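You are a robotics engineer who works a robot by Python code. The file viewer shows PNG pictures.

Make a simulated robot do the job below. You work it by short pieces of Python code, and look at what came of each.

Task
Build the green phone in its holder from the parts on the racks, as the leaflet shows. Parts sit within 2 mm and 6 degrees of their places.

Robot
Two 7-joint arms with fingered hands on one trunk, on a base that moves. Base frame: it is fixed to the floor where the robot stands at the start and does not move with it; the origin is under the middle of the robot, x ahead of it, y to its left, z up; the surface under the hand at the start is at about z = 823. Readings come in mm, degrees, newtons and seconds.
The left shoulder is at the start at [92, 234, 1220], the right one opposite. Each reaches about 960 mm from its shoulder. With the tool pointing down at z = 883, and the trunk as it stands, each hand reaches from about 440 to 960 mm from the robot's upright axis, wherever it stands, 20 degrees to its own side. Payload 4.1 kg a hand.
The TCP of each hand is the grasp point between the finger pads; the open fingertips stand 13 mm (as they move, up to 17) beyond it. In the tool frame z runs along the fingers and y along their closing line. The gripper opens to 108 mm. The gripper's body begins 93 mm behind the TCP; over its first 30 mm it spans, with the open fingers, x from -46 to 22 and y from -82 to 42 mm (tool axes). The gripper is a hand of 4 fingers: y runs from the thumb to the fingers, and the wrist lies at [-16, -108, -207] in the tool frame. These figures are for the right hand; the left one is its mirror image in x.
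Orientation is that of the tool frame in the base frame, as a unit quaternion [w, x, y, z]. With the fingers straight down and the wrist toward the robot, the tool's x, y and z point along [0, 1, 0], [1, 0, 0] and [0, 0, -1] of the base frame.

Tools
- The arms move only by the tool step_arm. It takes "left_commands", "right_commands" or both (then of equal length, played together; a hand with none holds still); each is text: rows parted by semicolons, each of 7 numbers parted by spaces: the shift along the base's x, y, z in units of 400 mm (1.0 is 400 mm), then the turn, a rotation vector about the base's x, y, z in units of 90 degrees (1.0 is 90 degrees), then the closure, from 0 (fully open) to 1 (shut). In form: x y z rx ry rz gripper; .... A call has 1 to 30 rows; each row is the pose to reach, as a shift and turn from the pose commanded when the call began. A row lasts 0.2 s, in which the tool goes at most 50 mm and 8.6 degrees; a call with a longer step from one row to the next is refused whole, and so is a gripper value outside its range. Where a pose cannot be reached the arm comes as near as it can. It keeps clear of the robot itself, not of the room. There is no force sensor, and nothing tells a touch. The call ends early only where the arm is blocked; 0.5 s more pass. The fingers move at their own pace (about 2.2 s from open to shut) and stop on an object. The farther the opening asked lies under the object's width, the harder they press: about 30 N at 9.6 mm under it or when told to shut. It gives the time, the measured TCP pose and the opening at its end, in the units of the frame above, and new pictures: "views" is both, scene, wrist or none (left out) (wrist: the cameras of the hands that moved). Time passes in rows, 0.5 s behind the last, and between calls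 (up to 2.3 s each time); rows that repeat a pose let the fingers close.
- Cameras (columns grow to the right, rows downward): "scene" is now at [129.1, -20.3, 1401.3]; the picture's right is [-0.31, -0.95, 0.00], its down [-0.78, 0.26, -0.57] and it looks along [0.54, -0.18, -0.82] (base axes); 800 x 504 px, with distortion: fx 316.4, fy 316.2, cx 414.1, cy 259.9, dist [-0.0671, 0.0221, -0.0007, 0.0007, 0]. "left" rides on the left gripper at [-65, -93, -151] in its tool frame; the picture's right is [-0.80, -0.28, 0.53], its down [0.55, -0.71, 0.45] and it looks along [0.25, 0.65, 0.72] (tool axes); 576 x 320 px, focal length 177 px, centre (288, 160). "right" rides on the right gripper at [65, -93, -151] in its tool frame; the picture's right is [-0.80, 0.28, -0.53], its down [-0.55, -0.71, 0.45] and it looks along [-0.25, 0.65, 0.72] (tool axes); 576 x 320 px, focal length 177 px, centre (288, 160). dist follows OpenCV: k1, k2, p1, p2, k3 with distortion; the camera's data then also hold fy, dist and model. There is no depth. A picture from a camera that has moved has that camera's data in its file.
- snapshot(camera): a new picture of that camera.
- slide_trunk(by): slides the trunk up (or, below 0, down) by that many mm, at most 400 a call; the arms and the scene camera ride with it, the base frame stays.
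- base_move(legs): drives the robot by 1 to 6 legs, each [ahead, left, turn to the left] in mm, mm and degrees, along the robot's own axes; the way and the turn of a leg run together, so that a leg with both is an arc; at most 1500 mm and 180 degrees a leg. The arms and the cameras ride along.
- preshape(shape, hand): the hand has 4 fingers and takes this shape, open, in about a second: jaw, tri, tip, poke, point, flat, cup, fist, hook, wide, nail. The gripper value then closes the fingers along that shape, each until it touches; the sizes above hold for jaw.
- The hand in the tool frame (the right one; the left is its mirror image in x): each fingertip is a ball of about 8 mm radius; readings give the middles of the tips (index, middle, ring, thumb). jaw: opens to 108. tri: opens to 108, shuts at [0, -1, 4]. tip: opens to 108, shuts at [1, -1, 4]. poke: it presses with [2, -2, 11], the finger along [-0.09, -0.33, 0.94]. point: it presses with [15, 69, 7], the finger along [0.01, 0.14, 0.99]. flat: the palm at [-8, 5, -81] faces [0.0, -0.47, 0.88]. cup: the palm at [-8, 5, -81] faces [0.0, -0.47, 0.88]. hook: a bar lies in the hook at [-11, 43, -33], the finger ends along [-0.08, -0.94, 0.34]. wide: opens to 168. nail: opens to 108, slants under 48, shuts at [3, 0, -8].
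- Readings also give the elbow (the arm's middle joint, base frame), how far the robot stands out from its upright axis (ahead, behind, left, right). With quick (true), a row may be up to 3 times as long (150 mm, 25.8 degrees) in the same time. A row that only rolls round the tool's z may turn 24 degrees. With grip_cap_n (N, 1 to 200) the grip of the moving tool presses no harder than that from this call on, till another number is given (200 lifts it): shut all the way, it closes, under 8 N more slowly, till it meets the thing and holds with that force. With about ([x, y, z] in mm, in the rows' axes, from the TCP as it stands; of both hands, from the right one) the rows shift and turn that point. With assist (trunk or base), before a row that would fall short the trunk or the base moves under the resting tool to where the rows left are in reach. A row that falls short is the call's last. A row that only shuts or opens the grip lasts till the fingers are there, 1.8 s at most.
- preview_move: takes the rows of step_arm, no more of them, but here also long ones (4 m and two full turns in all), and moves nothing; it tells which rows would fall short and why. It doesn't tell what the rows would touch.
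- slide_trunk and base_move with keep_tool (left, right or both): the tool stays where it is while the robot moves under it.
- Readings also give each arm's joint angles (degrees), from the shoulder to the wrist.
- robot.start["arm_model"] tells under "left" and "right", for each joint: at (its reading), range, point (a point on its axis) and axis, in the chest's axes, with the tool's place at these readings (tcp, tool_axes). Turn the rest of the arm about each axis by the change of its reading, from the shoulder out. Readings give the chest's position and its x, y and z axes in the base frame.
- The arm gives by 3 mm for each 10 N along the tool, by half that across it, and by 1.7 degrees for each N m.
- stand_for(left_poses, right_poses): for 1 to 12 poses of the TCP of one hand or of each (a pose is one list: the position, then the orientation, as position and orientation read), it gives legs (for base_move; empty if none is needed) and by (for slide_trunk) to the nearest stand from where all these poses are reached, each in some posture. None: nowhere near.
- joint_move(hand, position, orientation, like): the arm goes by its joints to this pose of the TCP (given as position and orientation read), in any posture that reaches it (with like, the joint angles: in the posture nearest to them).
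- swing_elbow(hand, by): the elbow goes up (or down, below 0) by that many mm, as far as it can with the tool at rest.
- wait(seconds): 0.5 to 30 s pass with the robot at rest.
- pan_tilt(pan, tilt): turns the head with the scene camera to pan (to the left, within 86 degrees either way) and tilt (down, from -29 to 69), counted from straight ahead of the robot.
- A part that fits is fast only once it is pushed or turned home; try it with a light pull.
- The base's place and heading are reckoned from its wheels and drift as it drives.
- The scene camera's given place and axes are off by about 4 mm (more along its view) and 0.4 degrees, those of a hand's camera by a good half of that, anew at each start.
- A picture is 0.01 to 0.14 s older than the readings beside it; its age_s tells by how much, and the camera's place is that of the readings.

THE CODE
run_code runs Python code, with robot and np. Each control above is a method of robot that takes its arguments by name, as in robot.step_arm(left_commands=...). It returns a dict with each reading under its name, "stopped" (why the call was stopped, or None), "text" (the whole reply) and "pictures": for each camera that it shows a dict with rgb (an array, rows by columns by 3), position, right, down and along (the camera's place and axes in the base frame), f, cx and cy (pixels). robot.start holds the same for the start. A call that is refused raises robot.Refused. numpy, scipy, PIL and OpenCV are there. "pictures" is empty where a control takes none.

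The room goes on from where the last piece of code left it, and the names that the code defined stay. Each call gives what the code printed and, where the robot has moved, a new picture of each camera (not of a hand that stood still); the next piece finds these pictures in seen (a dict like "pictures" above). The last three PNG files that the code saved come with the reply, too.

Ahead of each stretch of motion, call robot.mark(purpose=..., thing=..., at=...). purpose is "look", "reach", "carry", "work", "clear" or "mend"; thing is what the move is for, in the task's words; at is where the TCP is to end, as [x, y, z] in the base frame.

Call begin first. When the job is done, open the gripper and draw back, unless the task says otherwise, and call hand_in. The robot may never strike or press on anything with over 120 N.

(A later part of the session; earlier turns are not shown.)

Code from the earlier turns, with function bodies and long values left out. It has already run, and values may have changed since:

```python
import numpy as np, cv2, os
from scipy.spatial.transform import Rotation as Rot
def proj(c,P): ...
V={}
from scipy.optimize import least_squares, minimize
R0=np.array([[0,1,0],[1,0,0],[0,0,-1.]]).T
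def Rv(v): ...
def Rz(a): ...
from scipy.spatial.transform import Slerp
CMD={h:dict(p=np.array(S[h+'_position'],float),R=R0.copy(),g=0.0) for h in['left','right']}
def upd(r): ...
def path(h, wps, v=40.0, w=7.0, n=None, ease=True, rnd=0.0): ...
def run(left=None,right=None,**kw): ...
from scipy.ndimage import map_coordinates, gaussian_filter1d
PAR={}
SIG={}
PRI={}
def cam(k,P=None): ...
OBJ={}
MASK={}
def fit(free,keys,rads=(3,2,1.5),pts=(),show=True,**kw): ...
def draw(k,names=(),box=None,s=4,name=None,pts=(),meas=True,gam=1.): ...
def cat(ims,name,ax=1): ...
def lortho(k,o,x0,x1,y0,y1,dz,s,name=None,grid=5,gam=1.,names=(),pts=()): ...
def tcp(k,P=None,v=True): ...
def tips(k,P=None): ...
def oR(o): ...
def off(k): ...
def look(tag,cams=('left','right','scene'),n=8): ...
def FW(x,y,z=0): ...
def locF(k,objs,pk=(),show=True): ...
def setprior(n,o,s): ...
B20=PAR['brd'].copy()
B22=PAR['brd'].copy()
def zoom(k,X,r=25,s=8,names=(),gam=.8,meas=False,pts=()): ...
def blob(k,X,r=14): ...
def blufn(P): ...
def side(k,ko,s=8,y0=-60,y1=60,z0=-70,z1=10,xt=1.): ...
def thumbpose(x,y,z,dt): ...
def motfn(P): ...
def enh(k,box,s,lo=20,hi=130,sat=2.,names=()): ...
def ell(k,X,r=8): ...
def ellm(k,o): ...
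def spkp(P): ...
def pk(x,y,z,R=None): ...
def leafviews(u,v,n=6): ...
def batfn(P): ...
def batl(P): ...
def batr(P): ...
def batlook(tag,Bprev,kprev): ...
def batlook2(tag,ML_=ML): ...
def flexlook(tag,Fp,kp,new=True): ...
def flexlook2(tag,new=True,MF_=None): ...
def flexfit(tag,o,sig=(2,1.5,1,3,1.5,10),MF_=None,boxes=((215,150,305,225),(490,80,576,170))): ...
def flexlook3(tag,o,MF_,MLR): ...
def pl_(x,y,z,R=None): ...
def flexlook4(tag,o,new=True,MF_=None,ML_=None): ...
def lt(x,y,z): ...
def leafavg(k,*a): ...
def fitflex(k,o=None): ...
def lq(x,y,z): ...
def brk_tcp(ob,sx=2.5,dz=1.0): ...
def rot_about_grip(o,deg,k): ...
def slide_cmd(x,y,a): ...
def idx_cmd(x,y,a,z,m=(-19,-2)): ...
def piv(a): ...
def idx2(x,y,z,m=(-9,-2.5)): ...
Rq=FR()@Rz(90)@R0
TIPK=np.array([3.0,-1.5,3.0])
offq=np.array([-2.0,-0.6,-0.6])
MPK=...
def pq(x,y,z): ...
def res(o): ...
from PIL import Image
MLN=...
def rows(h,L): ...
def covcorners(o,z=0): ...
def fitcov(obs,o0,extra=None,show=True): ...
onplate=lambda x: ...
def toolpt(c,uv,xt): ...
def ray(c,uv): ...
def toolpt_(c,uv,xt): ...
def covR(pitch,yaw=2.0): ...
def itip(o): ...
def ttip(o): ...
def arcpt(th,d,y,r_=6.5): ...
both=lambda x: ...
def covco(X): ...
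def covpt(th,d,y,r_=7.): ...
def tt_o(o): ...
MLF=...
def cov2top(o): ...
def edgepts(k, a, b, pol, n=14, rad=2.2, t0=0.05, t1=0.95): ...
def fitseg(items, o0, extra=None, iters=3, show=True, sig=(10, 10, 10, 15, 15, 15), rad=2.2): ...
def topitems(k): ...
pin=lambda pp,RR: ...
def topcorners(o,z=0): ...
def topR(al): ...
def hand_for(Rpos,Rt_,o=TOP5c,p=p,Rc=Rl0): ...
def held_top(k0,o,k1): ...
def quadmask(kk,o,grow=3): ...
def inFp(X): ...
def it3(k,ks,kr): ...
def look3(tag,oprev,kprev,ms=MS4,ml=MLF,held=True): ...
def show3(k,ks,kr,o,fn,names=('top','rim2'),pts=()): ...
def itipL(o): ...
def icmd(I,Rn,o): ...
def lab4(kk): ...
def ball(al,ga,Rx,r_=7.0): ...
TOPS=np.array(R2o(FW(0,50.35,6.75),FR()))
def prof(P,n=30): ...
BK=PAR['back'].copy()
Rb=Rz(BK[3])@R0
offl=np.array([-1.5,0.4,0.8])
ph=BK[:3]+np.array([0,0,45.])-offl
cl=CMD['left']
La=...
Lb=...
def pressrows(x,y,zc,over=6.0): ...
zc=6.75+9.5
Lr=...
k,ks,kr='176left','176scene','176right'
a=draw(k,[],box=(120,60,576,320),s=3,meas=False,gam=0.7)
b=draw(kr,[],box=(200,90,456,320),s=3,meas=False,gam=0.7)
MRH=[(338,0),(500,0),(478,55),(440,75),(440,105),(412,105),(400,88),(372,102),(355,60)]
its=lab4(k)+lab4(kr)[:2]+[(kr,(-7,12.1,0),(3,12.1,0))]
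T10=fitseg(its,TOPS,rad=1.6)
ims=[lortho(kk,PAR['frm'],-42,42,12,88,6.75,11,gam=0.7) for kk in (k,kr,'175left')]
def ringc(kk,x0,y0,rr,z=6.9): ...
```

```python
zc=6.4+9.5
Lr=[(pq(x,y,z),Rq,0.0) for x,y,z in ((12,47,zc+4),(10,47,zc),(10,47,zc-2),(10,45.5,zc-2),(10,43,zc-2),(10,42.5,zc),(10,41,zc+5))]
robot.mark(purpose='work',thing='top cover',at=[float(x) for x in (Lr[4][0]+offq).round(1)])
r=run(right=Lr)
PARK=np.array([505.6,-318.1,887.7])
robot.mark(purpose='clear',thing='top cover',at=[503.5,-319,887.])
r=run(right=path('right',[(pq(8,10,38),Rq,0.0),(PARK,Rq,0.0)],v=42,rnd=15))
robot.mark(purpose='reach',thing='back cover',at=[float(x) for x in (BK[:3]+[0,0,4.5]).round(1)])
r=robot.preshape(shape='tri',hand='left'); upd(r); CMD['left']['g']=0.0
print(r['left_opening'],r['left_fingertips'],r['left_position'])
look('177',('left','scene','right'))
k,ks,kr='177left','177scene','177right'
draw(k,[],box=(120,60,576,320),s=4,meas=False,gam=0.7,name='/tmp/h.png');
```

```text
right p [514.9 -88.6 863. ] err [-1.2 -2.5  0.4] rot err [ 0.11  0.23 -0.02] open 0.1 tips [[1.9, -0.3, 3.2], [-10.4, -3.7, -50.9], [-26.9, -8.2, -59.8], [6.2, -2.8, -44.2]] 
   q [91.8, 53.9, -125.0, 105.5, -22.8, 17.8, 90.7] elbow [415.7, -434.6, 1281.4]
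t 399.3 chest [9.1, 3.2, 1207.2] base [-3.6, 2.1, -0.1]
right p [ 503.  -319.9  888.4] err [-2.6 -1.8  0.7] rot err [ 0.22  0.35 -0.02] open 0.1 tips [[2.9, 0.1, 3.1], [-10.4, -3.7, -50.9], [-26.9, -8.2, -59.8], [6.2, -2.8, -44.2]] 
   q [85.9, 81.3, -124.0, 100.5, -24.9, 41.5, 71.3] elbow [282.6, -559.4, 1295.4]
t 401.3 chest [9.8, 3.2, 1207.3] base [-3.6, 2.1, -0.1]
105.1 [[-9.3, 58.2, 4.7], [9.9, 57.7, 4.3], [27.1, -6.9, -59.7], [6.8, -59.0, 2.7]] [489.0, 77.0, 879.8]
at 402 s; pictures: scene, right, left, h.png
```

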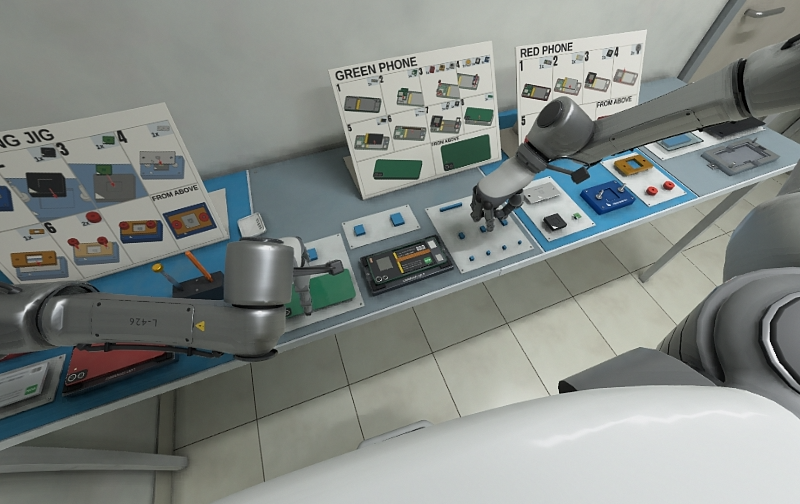

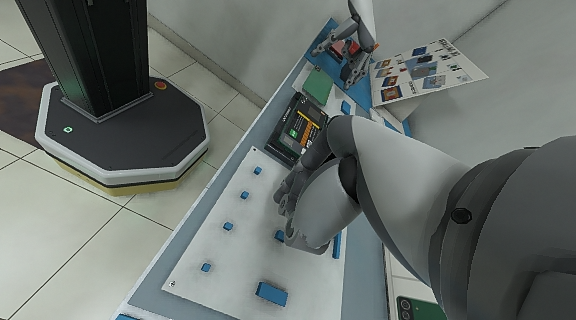

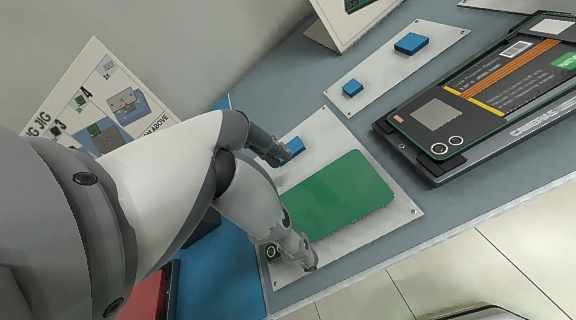

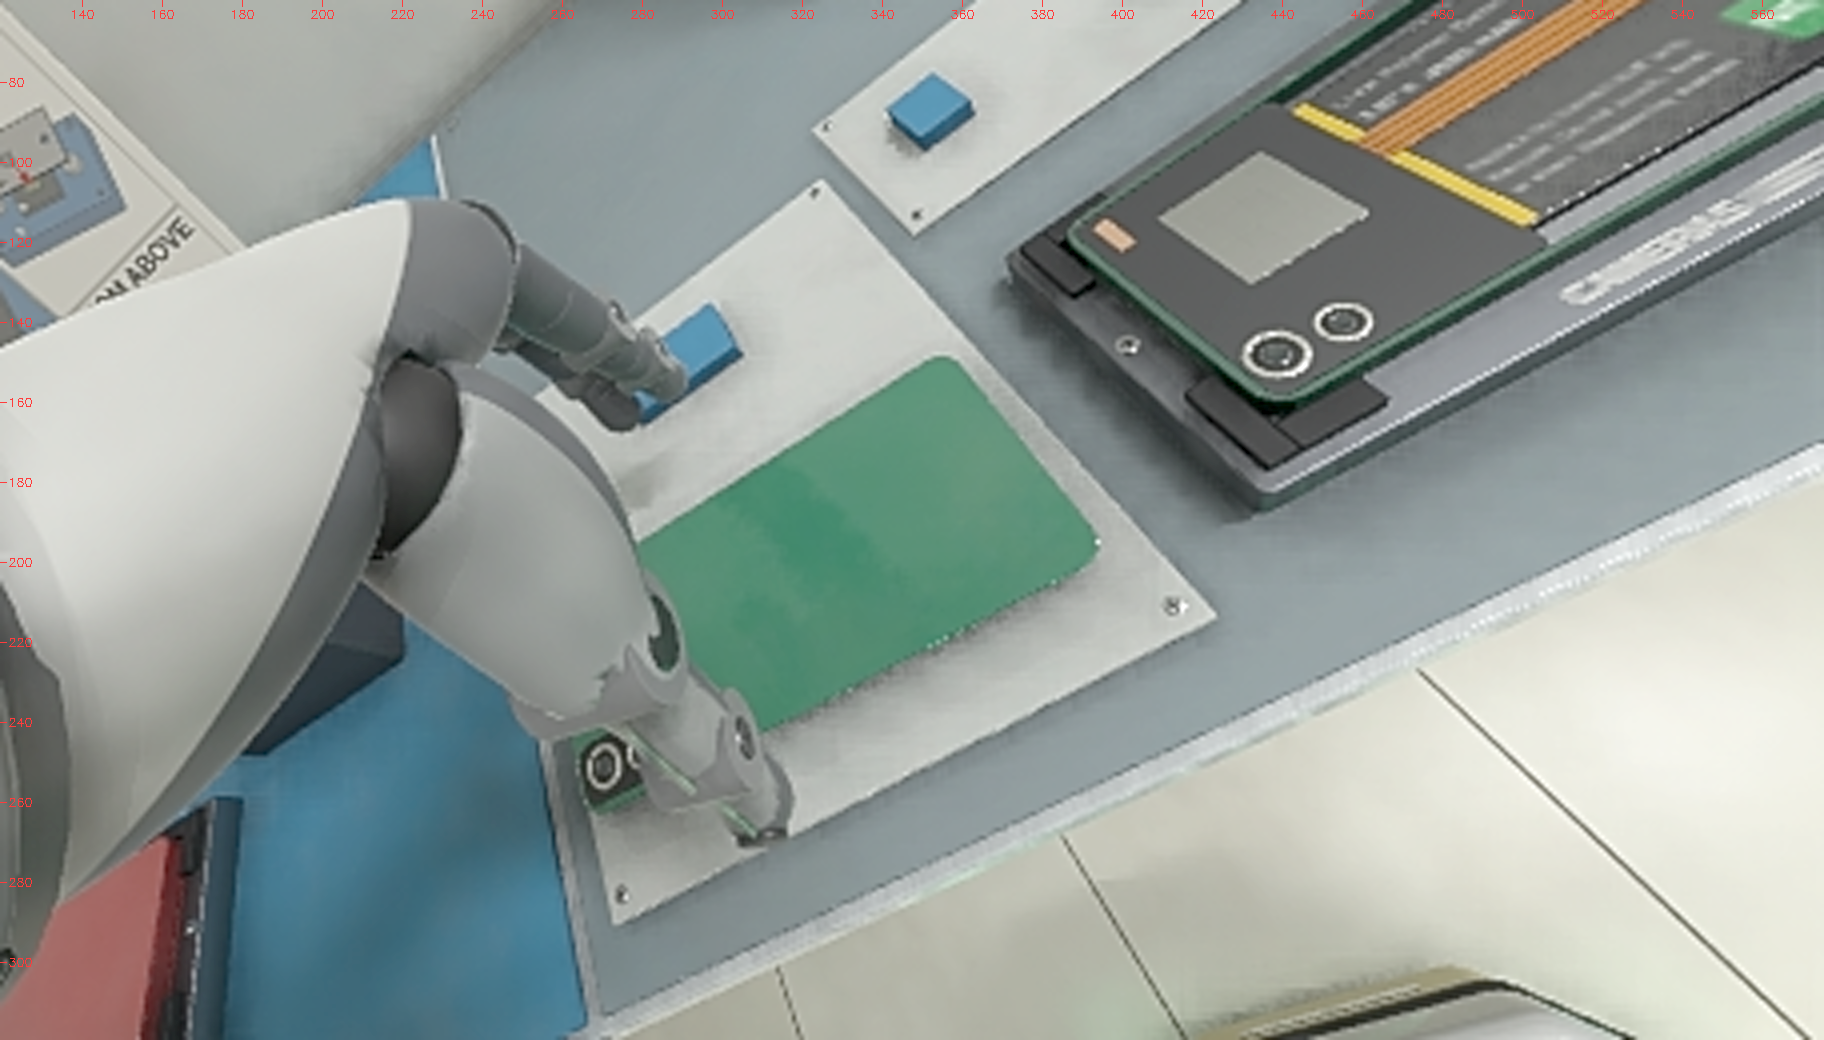

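```python
MLT=[[(0,120),(30,128),(60,138),(95,156),(130,135),(170,120),(222,106),(243,108),(252,120),(278,134),(294,150),(293,160),(282,163),(280,170),(270,168),(282,200),(294,222),(307,231),(320,255),(319,274),(300,274),(281,258),(268,242),(258,246),(245,235),(212,208),(175,252),(140,282),(122,320),(0,320)]]
MASK[k]=MLT
locF(k,['rA','rB','rim2','batl','brkl','back'])
print(ringc(k,-25.6,71,5.6),ringc(k,-26.9,57.3,4.6))
print(tcp(k)[0],off(k),Rot.from_matrix(tcp(k)[1]@CMD['left']['R'].T).as_rotvec(degrees=True).round(2))
bx,by=74.63/2,164.8/2
def bkitems(kk,z=0,ends=(1,-1)):
    out=[(kk,(-bx,-70,z),(-bx,0,z)),(kk,(-bx,0,z),(-bx,50,z)),(kk,(bx,-70,0),(bx,0,0)),(kk,(bx,0,0),(bx,70,0))]
    return out+[(kk,(-27,e*by,0),(27,e*by,0)) for e in ends]
for kk in ('172left','175left','176right','176left','177left'):
    print(kk,(cam(kk)['position']-BK[:3]).round(0))
MASK['176right']=MPK+[[(280,55),(335,0),(385,0),(385,115),(315,120),(285,97)]]
MASK['172left']=MLF; MASK['175left']=MLN[:1]
its=sum([bkitems(kk,-0.45) for kk in ('172left','175left','176right','176left','177left')],[])
BK1=fitseg(its,BK,rad=1.5); print(BK.round(2))
```

```text
n 213 med px 0.126 out 0.0
  v_177left [-0.71  1.37 -0.07 -0.07 -0.06 -0.04] +- [0.15 0.15 0.13 0.03 0.04 0.02]
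[-25.48  71.42   5.33] [-26.78  57.52   4.36]
[489.23141069  79.86430453 879.57827734] [-1.69898682  2.83347965  1.25721434] [-0.24  0.16  0.04]
172left [  25. -220.  229.]
175left [  30. -220.  216.]
176right [ -27. -254.  187.]
176left [-90. -63. 196.]
177left [-90. -63. 196.]
n [14, 14, 0, 0, 8, 0, 14, 14, 5, 14, 14, 3, 14, 13, 3, 8, 0, 14, 14, 4, 14, 8, 0, 13, 14, 4, 14, 7, 1, 14] med 0.34 [489.15  77.5  834.67   1.66   0.53  -0.78] +- [0.04 0.06 0.1  0.1  0.18 0.06]
[489.43  77.43 834.12   1.84  -0.26   0.12]
at 402 s; pictures: none, as the robot has not moved
```

```python
print(PAR['rA'],PAR['rB'],PAR['rC'],OBJ['back'][1])
print([np.round(s,1).tolist() for s in (np.array(OBJ['back'][0]({**PAR,'back':np.zeros(6)})))])
ims=[]
for kk,X in (('177left',BK[:3]+oR(BK)@np.array([-bx,-75,0])),('176right',BK[:3]+oR(BK)@np.array([-bx+3,-by+3,0])),('177left',BK[:3]+oR(BK)@np.array([-bx+3,by-5,0])),('175left',BK[:3]+oR(BK)@np.array([-bx+3,-by+3,0]))):
    u=proj(cam(kk),X[None])[0]
    ims.append(draw(kk,[],box=(int(u[0]-16),int(u[1]-16),int(u[0]+16),int(u[1]+16)),s=16,meas=False,gam=0.8))
cat(ims,'/tmp/a.png',1)
```

```text
[532.59967909  79.11940212 823.36540815   3.36290076] [ 633.75201896 -103.62374278  823.46511366    3.47411525] [ 555.42070911 -323.93963118  823.6723421     3.47007818] [('g', 1), ('g', 1), ('g', 1), ('g', 1), ('g', 1), ('g', 1), ('g', 1), ('g', 1)]
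[[[37.3, -73.4, 0.0], [37.3, 73.4, 0.0]], [[28.3, 82.4, 0.0], [-28.3, 82.4, 0.0]], [[-37.3, 73.4, 0.0], [-37.3, -73.4, 0.0]], [[-28.3, -82.4, 0.0], [28.3, -82.4, 0.0]], [[37.3, -73.4, -0.9], [37.3, 73.4, -0.9]], [[28.3, 82.4, -0.9], [-28.3, 82.4, -0.9]], [[-37.3, 73.4, -0.9], [-37.3, -73.4, -0.9]], [[-28.3, -82.4, -0.9], [28.3, -82.4, -0.9]]]
at 402 s; pictures: none, as the robot has not moved
```

View /tmp/a.png

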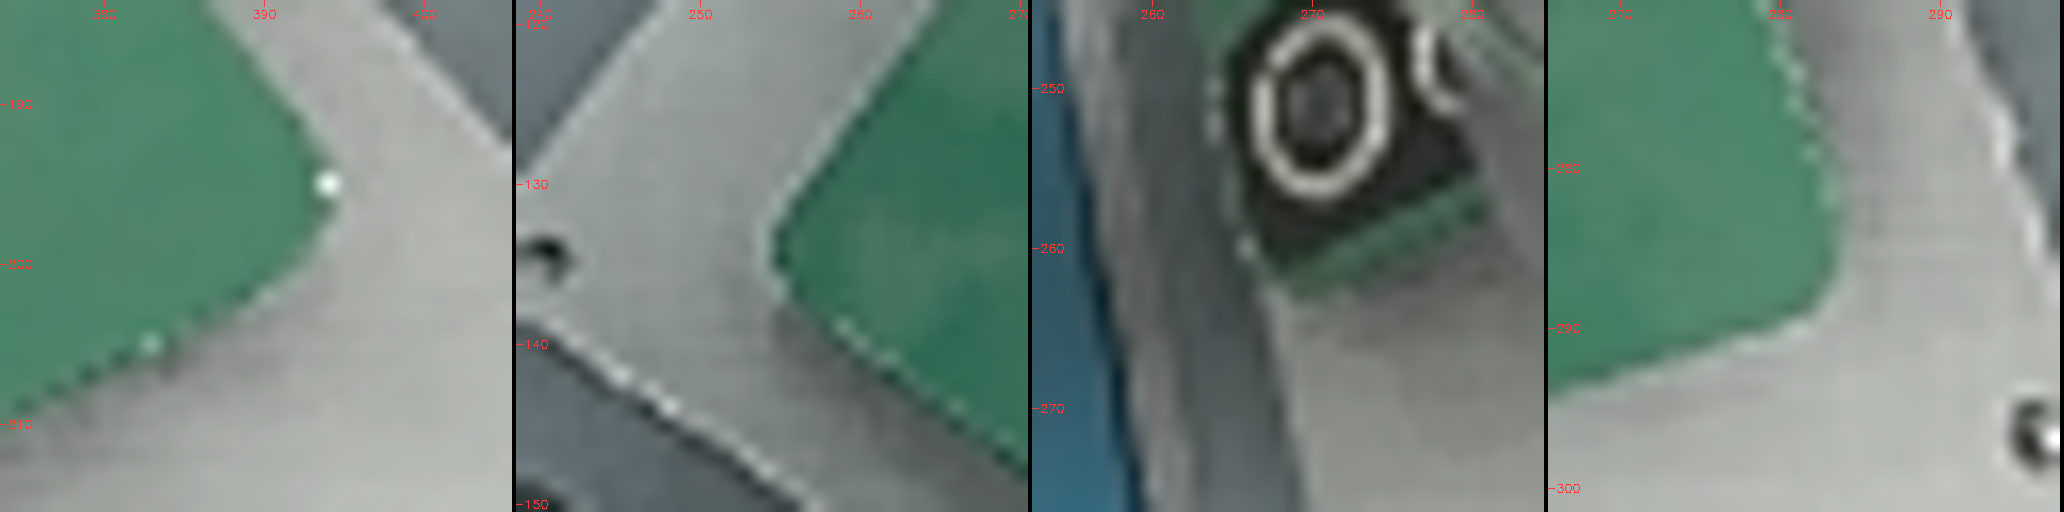

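```python
for n in ('B20','B22','RED0','GOLD0','SIL0','BLU0','MOT0','SPK0','BAT0','FLEX0','BRK0','TOP0'): print(n,np.round(globals()[n],2)[:6])
for n in ('brdd','redd','goldd','sild','blud','motd','spkd','batd','brkd','topd'): print(n,np.round(PAR[n],2))
cands=[]
for kk in V:
    if 'v_'+kk in PAR and not kk.endswith('scene') and kk in MASK:
        c=cam(kk); d=c['position']-BK[:3]; u=proj(c,BK[None,:3])[0]
        if np.linalg.norm(d)<380 and 0<u[0]<576 and 0<u[1]<320 and (BK[:3]-c['position'])@c['along']>50: cands.append(kk); print(kk,d.round(0),u.round(0),end=' | ')
```

```text
B20 [634.33 -41.02 833.61   7.15   0.01  -0.02]
B22 [501.15 -74.04 852.7    2.36   3.76   0.58]
RED0 [ 599.18 -331.29  827.77   14.11   -0.      0.  ]
GOLD0 [ 475.41 -313.4   836.8     3.15   -0.     -0.  ]
SIL0 [ 600.41 -367.02  828.17   -7.96    0.      0.01]
BLU0 [ 566.64 -275.14  824.86    3.51   -0.04    0.02]
MOT0 [ 480.45 -397.58  836.87   -0.     -0.      0.  ]
SPK0 [ 511.96 -273.68  828.52  -11.63    0.      0.  ]
BAT0 [594.03  85.4  837.66  -0.5    0.06   0.25]
FLEX0 [ 634.68 -286.89  833.4     3.49    0.     -0.  ]
BRK0 [ 534.86 -330.89  833.59   21.69   -6.08  -12.87]
TOP0 [ 640.44 -133.8   833.86    6.64    0.1    -0.13]
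brdd [64.28 45.45 14.54 10.96 14.94 27.24  1.56]
redd [ 9.  12.2  3. ]
goldd [11.  11.   4.2]
sild [12.9 12.9  4.2]
blud [25.14 20.02  0.71]
motd [10.   10.    3.5   3.28]
spkd [19.63 23.51  3.83]
batd [57.33 83.97  4.6 ]
brkd [69.04 22.12  0.9 ]
topd [68.88 57.2   1.44]
7left [ -75. -231.  185.] [208. 260.] | 8left [ -75. -231.  185.] [208. 260.] | 9left [ -75. -231.  185.] [209. 260.] | 10left [ -75. -231.  185.] [209. 260.] | 27left [ 43.   7. 189.] [506. 314.] | 27right [-79. -76. 160.] [130. 152.] | 28left [ 43.   7. 189.] [506. 314.] | 28right [ -64. -154.  175.] [147.  94.] | 29right [ -64. -154.  164.] [148.  86.] | 30right [ -64. -153.  167.] [149.  89.] | 30left [ 43.   7. 190.] [506. 314.] | 31right [ -61. -109.  173.] [139. 164.] | 31left [ 43.   7. 190.] [506. 314.] | 32right [ -84. -112.  159.] [138. 159.] | 32left [ 43.   7. 190.] [506. 313.] | 33right [ -83. -110.  159.] [138. 160.] | 33left [ 43.   7. 190.] [506. 314.] | 38right [ -72. -243.  167.] [316. 131.] | 39right [ -70. -258.  155.] [313. 135.] | 40right [ -69. -257.  154.] [313. 134.] | 41right [ -71. -253.  160.] [318. 128.] | 42left [ -9.  16. 190.] [416. 244.] | 45left [ -9.  16. 190.] [416. 244.] | 45right [-108.  -80.  171.] [172. 116.] | 46right [-99. -77. 169.] [171. 108.] | 46left [ -9.  16. 190.] [416. 244.] | 47right [-99. -77. 169.] [171. 107.] | 47left [ -9.  16. 190.] [416. 244.] | 48right [-108.  -80.  191.] [171. 128.] | 48left [ -9.  16. 190.] [416. 244.] | 49right [-111.  -80.  174.] [173. 118.] | 50right [-111.  -95.  174.] [161. 109.] | 50left [ -8.  16. 190.] [416. 244.] | 51right [-62. -83. 174.] [126. 144.] | 51left [ -9.  16. 190.] [416. 244.] | 52right [-61. -81. 173.] [126. 144.] | 52left [ -9.  16. 190.] [415. 245.] | 53right [-63. -91. 182.] [121. 143.] | 53left [ -9.  16.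 190.] [416. 244.] | 54right [-59. -78. 173.] [129. 151.] | 54left [ -9.  16. 190.] [415. 244.] | 55right [-60. -48. 158.] [120. 132.] | 55left [ -9.  16. 190.] [415. 244.] | 56right [-111.  -52.  158.] [171.  97.] | 57left [-10.  15. 190.] [414. 245.] | 57right [-111.  -52.  159.] [171.  98.] | 80right [ -95. -223.  180.] [ 1. 20.] | 85left [ -9.  16. 190.] [415. 244.] | 86left [ 11. -56. 168.] [355. 319.] | 88left [ -73. -291.  178.] [178. 277.] | 89left [ -71. -290.  174.] [178. 276.] | 90left [ -72. -290.  174.] [177. 278.] | 91left [ -71. -289.  173.] [177. 278.] | 92left [ -70. -291.  174.] [177. 277.] | 93left [ -71. -291.  173.] [176. 276.] | 94left [ -73. -291.  171.] [174. 281.] | 95left [ -74. -290.  171.] [173. 280.] | 96left [ -5. -50. 195.] [366. 301.] | 100left [ -5. -50. 195.] [366. 301.] | 100right [ -82. -160.  165.] [42. 72.] | 101left [ -5. -49. 195.] [366. 301.] | 101right [ -81. -176.  162.] [43. 85.] | 102left [ -5. -49. 195.] [366. 301.] | 102right [ -82. -177.  162.] [49. 83.] | 103left [ -6. -50. 195.] [366. 301.] | 103right [ -76. -177.  162.] [47. 84.] | 104left [ -5. -50. 195.] [366. 301.] | 104right [ -75. -177.  164.] [46. 86.] | 105left [ -5. -50. 195.] [366. 301.] | 105right [ -77. -177.  166.] [50. 88.] | 106left [-39.  21. 145.] [363. 297.] | 106right [ -76. -176.  163.] [47. 86.] | 107left [-40.  15. 134.] [360. 309.] | 107right [ -75. -176.  163.] [46. 86.] | 108left [-40.  16. 131.] [359. 310.] | 108right [ -81. -193.  163.] [36. 71.] | 109left [-40.  16. 133.] [360. 310.] | 109right [ -76. -193.  163.] [28. 73.] | 110left [-40.  16. 132.] [360. 310.] | 111left [-39.  17. 130.] [360. 309.] | 115left [-40.  17. 139.] [362. 304.] | 116left [-40.  20. 128.] [356. 303.] | 117left [-41.  18. 132.] [357. 305.] | 122left [-42.  33. 177.] [368.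 284.] | 131left [-43.  33. 176.] [366. 284.] | 138left [-43.  32. 176.] [365. 284.] | 148left [-42.  33. 177.] [367. 284.] | 149left [-42.  33. 177.] [367. 284.] | 152left [-42.  33. 176.] [367. 284.] | 159left [ -78. -226.  177.] [209. 256.] | 172left [  25. -220.  229.] [220. 227.] | 173left [  26. -219.  222.] [218. 229.] | 174left [  20. -221.  239.] [223. 222.] | 175left [  30. -220.  216.] [228. 273.] | 176left [-90. -63. 196.] [312. 205.] | 176right [ -27. -254.  187.] [291. 120.] | 177left [-90. -63. 196.] [312. 205.] |
at 402 s; pictures: none, as the robot has not moved
```

```python
import copy
PAR_bak=copy.deepcopy(PAR); 
vs=['7left','42left','86left','96left','106left','122left','159left','172left','175left','176left','177left','27right','31right','45right','55right','176right']
print({n:(np.round(PRI[n],2) if n in PRI else None,SIG.get(n)) for n in ('back','backd')})
setprior('back',BK,[3,3,3,2,1,1]); setprior('backd',PAR['backd'],[1,1,0.5])
fit(['back','backd'],[(kk,'back') for kk in vs],rads=(2,1.5))
BK2=PAR['back'].copy(); BD2=PAR['backd'].copy()
for sub in ([v_ for v_ in vs if v_.endswith('left')],[v_ for v_ in vs if v_.endswith('right')]):
    fit(['back','backd'],[(kk,'back') for kk in sub],rads=(2,1.5))
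PAR['back']=BK2; PAR['backd']=BD2
for kk,o in (('20left',B20),('21left',B20),('22left',B22)):
    if kk in V: print(kk,tips(kk)[[0,1,3]].round(1).tolist(),(oR(o).T@(tips(kk)[[0,1,3]]-o[:3]).T).T.round(1).tolist())
print([np.round(s,1).tolist() for s in (np.array(OBJ['brd'][0]({**PAR,'brd':np.zeros(6)})))][:14])
```

```text
{'back': (array([496.,  80., 835.,   2.,   0.,   0.]), array([10., 10.,  8., 10.,  3.,  3.])), 'backd': (array([ 76., 165.,   1.]), array([5. , 5. , 0.5]))}
n 664 med px 0.123 out 0.01
  back [489.5   77.19 834.27   1.67   0.01   0.11] +- [0.02 0.06 0.08 0.02 0.05 0.11]
  backd [ 74.71 164.32   0.78] +- [0.05 0.12 0.16]
n 378 med px 0.143 out 0.02
  back [489.5   77.36 834.1    1.68  -0.21   0.32] +- [0.03 0.12 0.1  0.03 0.07 0.16]
  backd [ 74.72 164.47   1.  ] +- [0.05 0.23 0.21]
n 287 med px 0.072 out 0.0
  back [489.73  77.38 833.81   1.68   0.01   0.3 ] +- [0.09 0.13 0.22 0.04 0.09 0.18]
  backd [ 75.18 164.95   0.38] +- [0.18 0.28 0.27]
20left [[629.2, -69.9, 835.6], [647.5, -68.4, 835.7], [633.1, -11.6, 835.4]] [[-8.7, -28.1, 2.0], [9.7, -28.8, 2.0], [2.4, 29.3, 1.8]]
21left [[629.1, -69.6, 845.9], [648.4, -67.2, 845.2], [632.8, -11.5, 845.6]] [[-8.7, -27.7, 12.2], [10.7, -27.8, 11.5], [2.1, 29.5, 12.0]]
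22left [[493.7, -102.6, 852.8], [513.1, -101.9, 851.9], [502.4, -45.1, 856.5]] [[-8.6, -28.2, 1.9], [10.8, -28.3, 1.2], [2.4, 29.1, 1.9]]
[[[32.1, -21.2, 0.0], [32.1, 10.3, 0.0]], [[30.6, 11.8, 0.0], [19.1, 11.8, 0.0]], [[17.6, 13.3, 0.0], [17.6, 21.2, 0.0]], [[16.1, 22.7, 0.0], [-15.7, 22.7, 0.0]], [[-17.2, 21.2, 0.0], [-17.2, -3.0, 0.0]], [[-18.7, -4.5, 0.0], [-30.6, -4.5, 0.0]], [[-32.1, -6.0, 0.0], [-32.1, -21.2, 0.0]], [[-30.6, -22.7, 0.0], [30.6, -22.7, 0.0]], [[32.1, -21.2, -1.6], [32.1, 10.3, -1.6]], [[30.6, 11.8, -1.6], [19.1, 11.8, -1.6]], [[17.6, 13.3, -1.6], [17.6, 21.2, -1.6]], [[16.1, 22.7, -1.6], [-15.7, 22.7, -1.6]], [[-17.2, 21.2, -1.6], [-17.2, -3.0, -1.6]], [[-18.7, -4.5, -1.6], [-30.6, -4.5, -1.6]]]
at 402 s; pictures: none, as the robot has not moved
```

```python
BK=np.array([489.5,77.3,834.15,1.68,0.0,0.1]); PAR['back']=BK.copy(); PAR['backd']=np.array([74.7,164.5,0.9])
k='177left'; locF(k,['rA','rB','rim2','batl','brkl','back'])
o_=off(k); print(o_)
dRe=tcp(k)[1]@CMD['left']['R'].T
Rg=Rz(1.68)@Rv([0,-0.75,0])@R0; Rgc=dRe.T@Rg
pg=BK[:3]+oR(BK)@np.array([0.3,-1.0,1.6+3.5])
c0=CMD['left']['p'].copy(); cg=pg-o_; print(cg,c0)
sl=Slerp([0,1],Rot.from_matrix([CMD['left']['R'],Rgc]))
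LL=[(c0+(cg-c0)*np.array([a_,a_,b_]),sl(a_).as_matrix(),1-o/108) for a_,b_,o in ((0.4,0.15,98),(0.8,0.42,88),(1,0.7,84),(1,0.9,84),(1,1,84))]
robot.mark(purpose='reach',thing='back cover',at=[float(x) for x in pg.round(1)])
r=run(left=LL,grip_cap_n=8)
look('178',('left','scene','right'))
k,ks,kr='178left','178scene','178right'
MASK[k]=MLT
locF(k,['rA','rB','rim2','batl','brkl','back'])
tp=tips(k)[[0,1,3]]; print(off(k),Rot.from_matrix(tcp(k)[1]@Rg.T).as_rotvec(degrees=True).round(2)); print((oR(BK).T@(tp-BK[:3]).T).T.round(2))
draw(k,['back','rA'],box=(200,60,460,300),s=5,meas=True,gam=0.8,pts=list(tp),name='/tmp/b.png');
```

```text
n 213 med px 0.111 out 0.0
  v_177left [-0.74  1.4  -0.07 -0.08 -0.06 -0.04] +- [0.15 0.15 0.13 0.03 0.04 0.02]
[-1.71071776  2.85598997  1.25342338]
[491.54880303  73.45349601 837.99604525] [490.93039752  77.03082488 878.321063  ]
left p [489.4  75.1 839.2] err [-2.1  1.6  1.2] rot err [-0.25  0.1  -0.19] open 83.6 tips [[-9.4, 50.4, 3.5], [10.6, 48.9, 3.7], [27.1, -6.9, -59.7], [5.4, -48.5, 2.6]] 
   q [57.6, 42.8, -92.0, 134.3, 16.6, -94.8, 109.0] elbow [393.6, 425.2, 1073.3]
t 403.7 chest [9.7, 3.3, 1207.3] base [-3.6, 2.1, -0.1]
n 195 med px 0.086 out 0.0
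  v_178left [-0.88 -0.25 -1.21 -0.08 -0.1   0.01] +- [0.17 0.1  0.08 0.03 0.05 0.02]
[-0.96290298  2.96915558  0.15707698] [-0.21 -0.02 -0.27]
[[ 51.45 -10.56   1.3 ]
 [ 50.05   9.45   1.  ]
 [-47.38   4.71   0.66]]
at 404 s; pictures: scene, left, b.png
```

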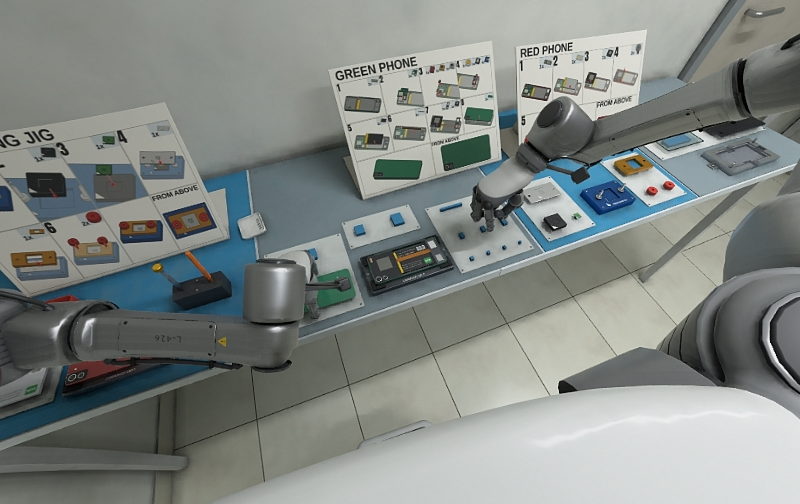

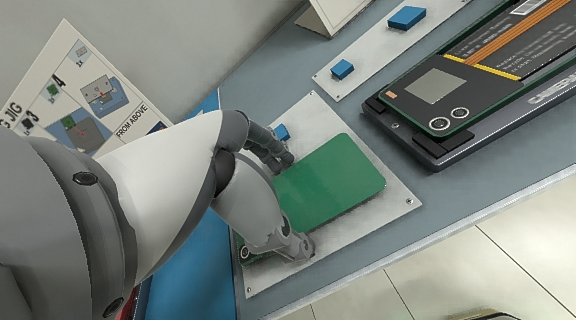

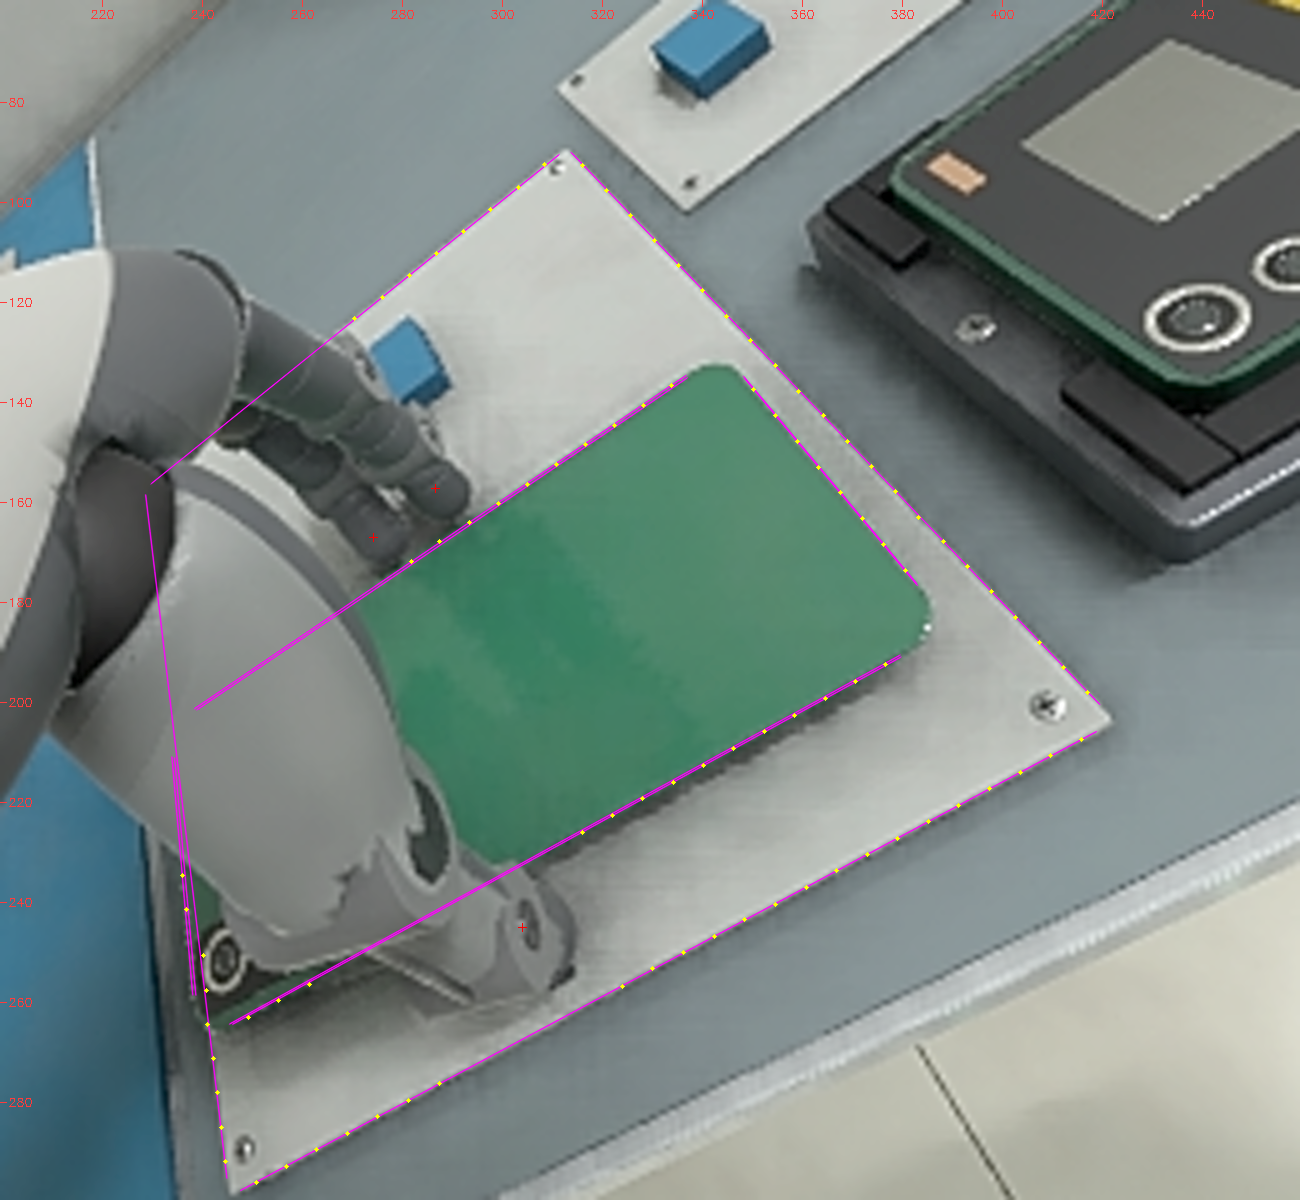

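```python
c0=CMD['left']['p'].copy()
Rgc2=Rv([0.2,0,0.25])@Rgc
LL=[(c0+np.array([-1.0,0,0.9]),Rgc2,1-78/108)]*2
r=run(left=LL)
look('179',('left','right'))
k,kr='179left','179right'
MASK[k]=MLT
locF(k,['rA','rB','rim2','batl','brkl','back'])
tp=tips(k)[[0,1,3]]; print(tcp(k)[0],off(k),Rot.from_matrix(tcp(k)[1]@Rg.T).as_rotvec(degrees=True).round(2)); print((oR(BK).T@(tp-BK[:3]).T).T.round(2))
nomt=np.array([[-9.4,47,3.9],[9.7,47,4.1],[5.1,-47,2.9]])
p,Rr=tcp(k); print((oR(BK).T@(p+nomt@Rr.T-BK[:3]).T).T.round(2))
```

```text
left p [488.5  74.  840. ] err [-2.   0.5  1.1] rot err [-0.21  0.02 -0.03] open 77.1 tips [[-9.3, 46.2, 5.1], [10.0, 45.4, 4.6], [26.5, -7.2, -62.7], [5.5, -44.6, 3.3]] 
   q [58.5, 42.5, -92.7, 134.8, 17.2, -95.9, 110.2] elbow [395.3, 419.6, 1075.7]
t 404.6 chest [9.8, 2.0, 1204.2] base [-3.6, 2.1, -0.1]
n 192 med px 0.131 out 0.04
  v_179left [-1.39  0.65 -0.14 -0.04 -0.13  0.21] +- [0.18 0.11 0.09 0.03 0.05 0.02]
[488.61452079  76.45548501 838.83421994] [-1.93428224  3.00198899 -0.06182531] [ 0.18 -0.14  0.31]
[[ 45.41  -9.86   0.36]
 [ 44.5    9.44   0.91]
 [-45.48   4.46   0.62]]
[[ 46.19  -9.96   1.57]
 [ 46.09   9.14   1.43]
 [-47.89   4.04   0.98]]
at 405 s; pictures: scene, left
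```

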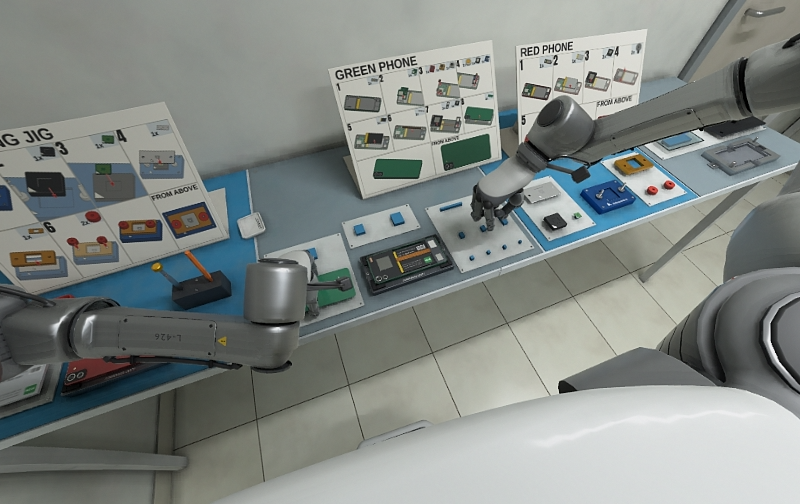

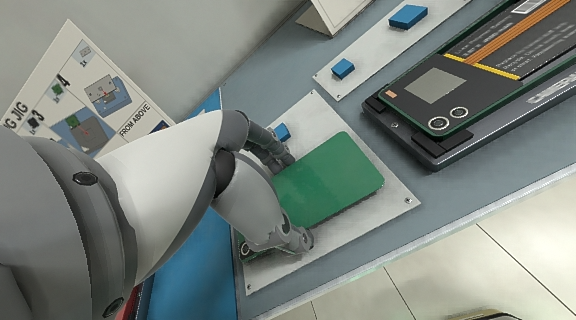

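```python
c0=CMD['left']['p'].copy(); c1=c0+np.array([0.5,0,0.5])
LL=[(c1,Rgc2,1-78/108),(c1,Rgc2,1-67/108)]
r=run(left=LL,grip_cap_n=5)
look('180',('left','right'),n=4)
k,kr='180left','180right'
MASK[k]=MLT
locF(k,['rA','rB','rim2','batl','brkl'])
setprior('back',BK,[3,3,2,3,3,3]); fit(['back'],[(k,'back')],rads=(3,2,1.5)); BK3=PAR['back'].copy()
tp=tips(k)[[0,1,3]]; print(tcp(k)[0],off(k),Rot.from_matrix(tcp(k)[1]@Rg.T).as_rotvec(degrees=True).round(2)); print((oR(BK).T@(tp-BK[:3]).T).T.round(2))
nomt=np.array([[-9.4,43,3.9],[9.7,43,4.1],[4.9,-43,2.9]])
p,Rr=tcp(k); print((oR(BK).T@(p+nomt@Rr.T-BK[:3]).T).T.round(2))
draw(k,['back'],box=(220,110,400,280),s=7,meas=True,gam=0.8,pts=list(tp),name='/tmp/c.png');
```

```text
left p [488.1  73.6 841. ] err [-2.9  0.1  1.6] rot err [-0.21  0.02 -0.03] open 74.4 tips [[-8.6, 42.4, 4.8], [8.9, 42.8, 5.2], [26.5, -7.2, -62.7], [4.7, -45.7, 2.8]] 
   q [58.6, 42.4, -92.5, 134.7, 17.4, -96.0, 110.1] elbow [395.3, 419.6, 1075.7]
t 405.7 chest [9.9, 1.9, 1204.2] base [-3.6, 2.1, -0.1]
n 158 med px 0.074 out 0.0
  v_180left [-0.9  -0.31  0.35  0.02 -0.1   0.03] +- [0.18 0.12 0.1  0.03 0.05 0.02]
n 33 med px 0.026 out 0.0
  back [489.22  76.92 833.35   2.08   0.35   0.13] +- [0.38 0.17 0.65 0.24 0.59 0.64]
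[489.35666215  75.45111353 839.43674709] [-1.69214088  1.99761751  0.04070184] [ 0.17 -0.13  0.24]
[[ 42.31 -10.25   1.19]
 [ 42.64   7.25   0.85]
 [-45.87   2.67   1.71]]
[[ 42.89 -11.05   2.1 ]
 [ 42.82   8.05   1.96]
 [-43.17   2.88   1.66]]
at 406 s; pictures: scene, c.png
```

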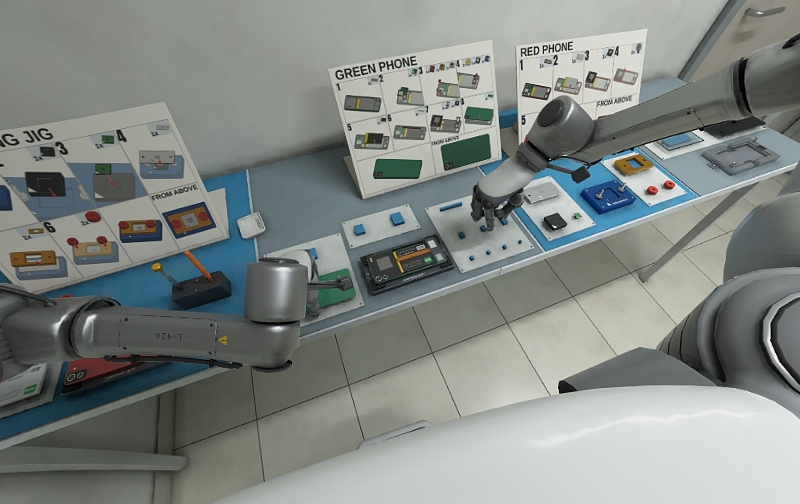

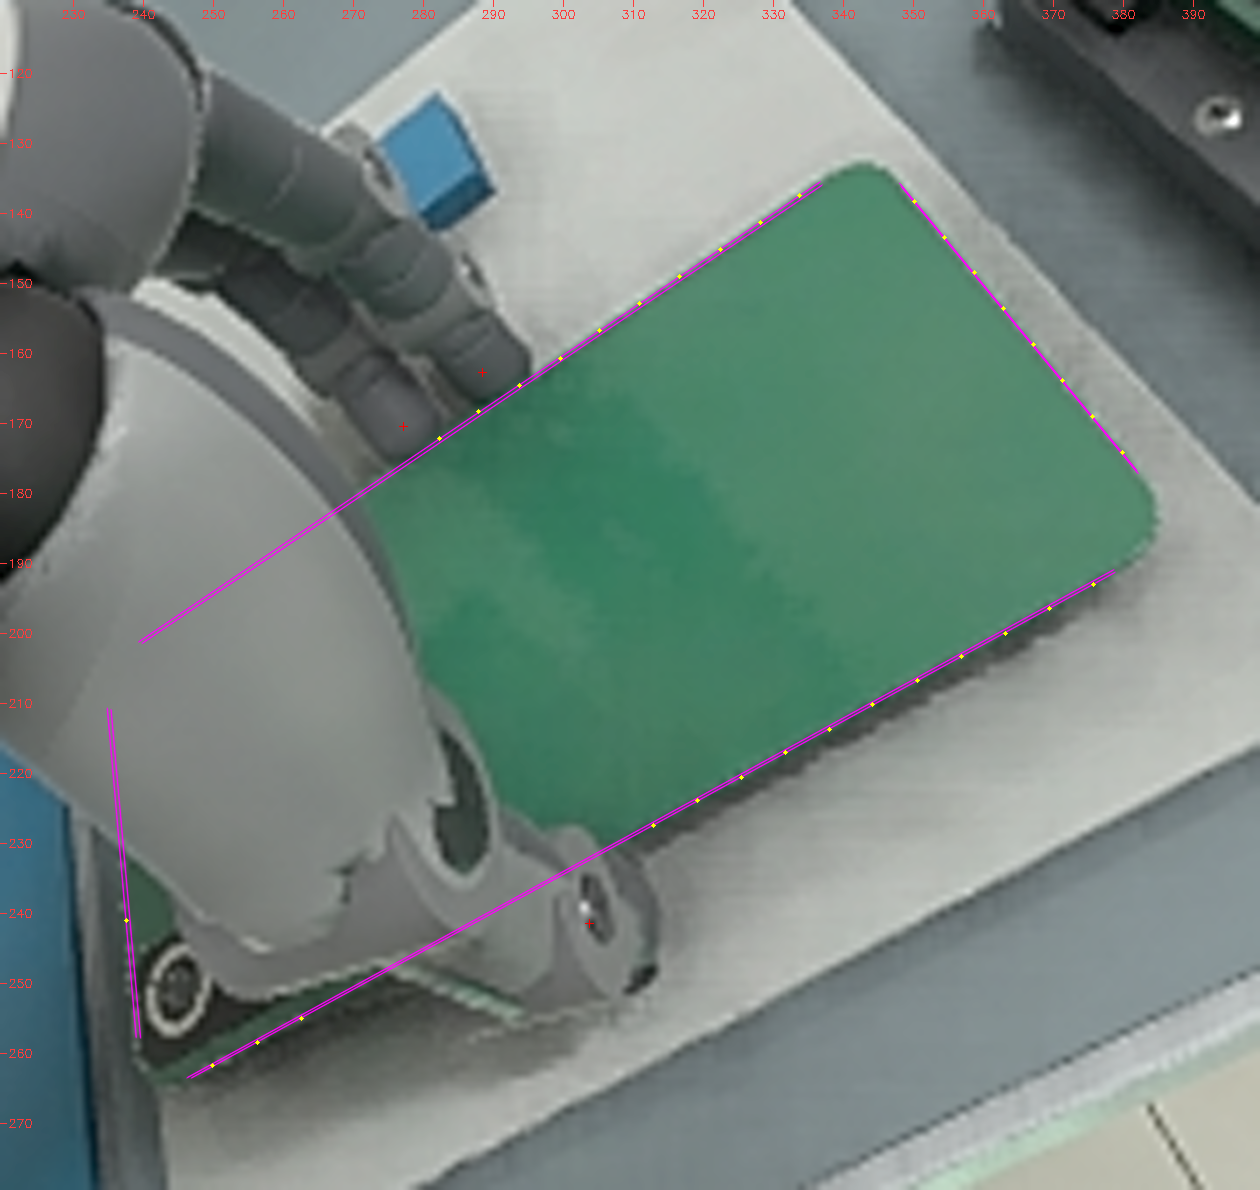

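```python
r=robot.wait(seconds=0.5); upd(r); print(r['clock'],r['left_opening'],r['left_fingertips'],r['left_position'])
look('181',('left',),n=4)
k='181left'; MASK[k]=MLT
locF(k,['rA','rB','rim2','batl','brkl'])
setprior('back',BK,[3,3,0.3,3,3,3]); fit(['back'],[(k,'back')],rads=(3,2,1.5)); BK4=PAR['back'].copy()
tp=tips(k)[[0,1,3]]; print(tcp(k)[0],off(k)); print((oR(BK4).T@(tp-BK4[:3]).T).T.round(2))
d=np.abs(V[k]['avg'].astype(float)-V['180left']['avg'].astype(float)).mean(2)
Image.fromarray(np.clip(d[110:280,220:400]*8,0,255).astype(np.uint8)).resize((1080,1020),Image.NEAREST).save('/tmp/d.png')
```

```text
406.2 73.2 [[-10.1, 43.0, 5.2], [8.3, 41.9, 3.4], [27.2, -7.5, -67.2], [4.7, -45.7, 2.8]] [488.1, 73.6, 840.9]
n 159 med px 0.069 out 0.01
  v_181left [-0.93 -0.37  0.3   0.03 -0.1   0.02] +- [0.18 0.12 0.1  0.03 0.05 0.02]
n 34 med px 0.037 out 0.0
  back [488.31  77.1  834.07   1.95  -0.1    0.75] +- [0.18 0.12 0.27 0.16 0.34 0.34]
[489.35730517  75.48797381 839.4281471 ] [-1.69149786  2.03447779  0.03210185]
[[ 44.05 -11.75   1.36]
 [ 42.9    6.64   3.21]
 [-44.68   3.08   1.29]]
at 406 s; pictures: scene, d.png
```

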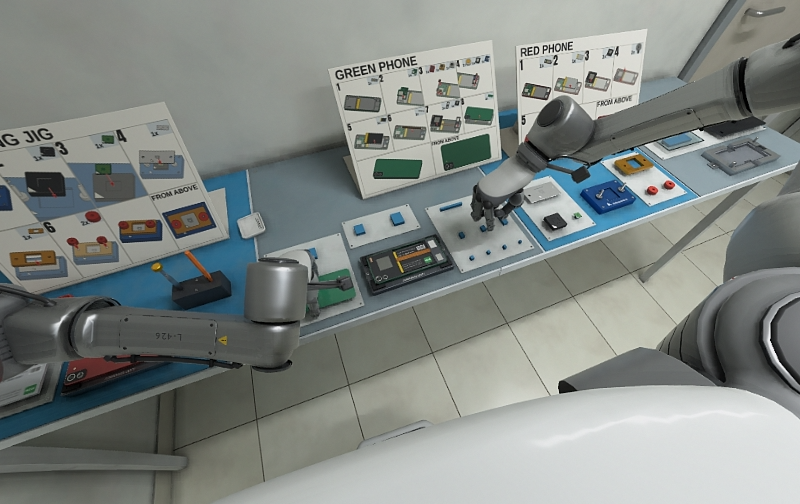

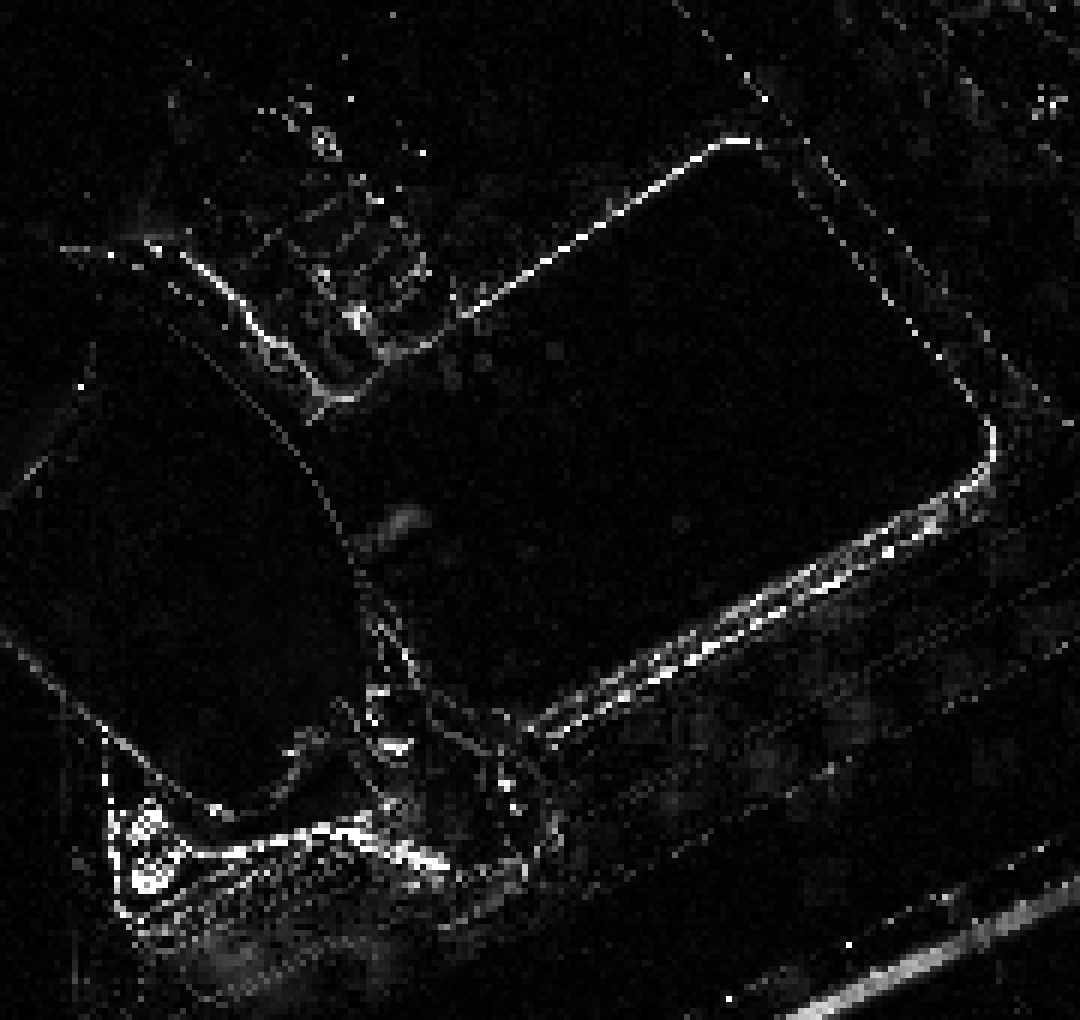

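```python
BKg=np.array([488.5,77.1,834.1,2.0,0,0.2])
p,Rr=tcp('181left'); o_a=off('181left'); o_b=np.array([-1.4,1.2,0.4]); Rl0=CMD['left']['R'].copy(); gl=CMD['left']['g']
Ctar=FW(0,0,8.0); dYaw=3.35-BKg[3]
LL=[]
for s_,z in ((0,3),(0,9),(0.01,17),(0.06,22),(0.17,24),(0.34,24),(0.53,24),(0.72,24),(0.87,23.5),(0.96,22),(0.995,19.5),(1,17.5)):
    dR=Rz(dYaw*s_); Cn=BKg[:3]+(Ctar-BKg[:3])*np.array([s_,s_,0])+np.array([0,0,z])
    LL.append((Cn+dR@(p-BKg[:3])-(o_a+(o_b-o_a)*s_),dR@Rl0,gl))
print(inFp(Cn))
robot.mark(purpose='carry',thing='back cover',at=[float(x) for x in (LL[-1][0]+o_b+[0,0,-4]).round(1)])
r=run(left=LL)
look('182',('left','scene','right'),n=4)
k,ks,kr='182left','182scene','182right'
a=draw(k,[],box=(140,60,480,320),s=4,meas=False,gam=0.7); b=draw(kr,[],box=(230,60,370,200),s=7,meas=False,gam=0.7)
cat([a,b],'/tmp/e.png',1)
```

```text
[[ 0.         0.        13.8440004]]
left p [ 503.5 -131.6  857.9] err [-3.3 -0.2  1.4] rot err [-0.21 -0.15 -0.33] open 72.6 tips [[-10.1, 43.0, 5.2], [8.3, 41.9, 3.4], [27.7, -6.3, -69.1], [4.7, -45.7, 2.8]] 
   q [67.9, 11.7, -87.4, 111.2, 29.2, -103.4, 113.5] elbow [443.7, 211.3, 1064.5]
t 408.9 chest [9.9, 0.2, 1206.5] base [-3.6, 2.1, -0.1]
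at 409 s; pictures: scene, left
```

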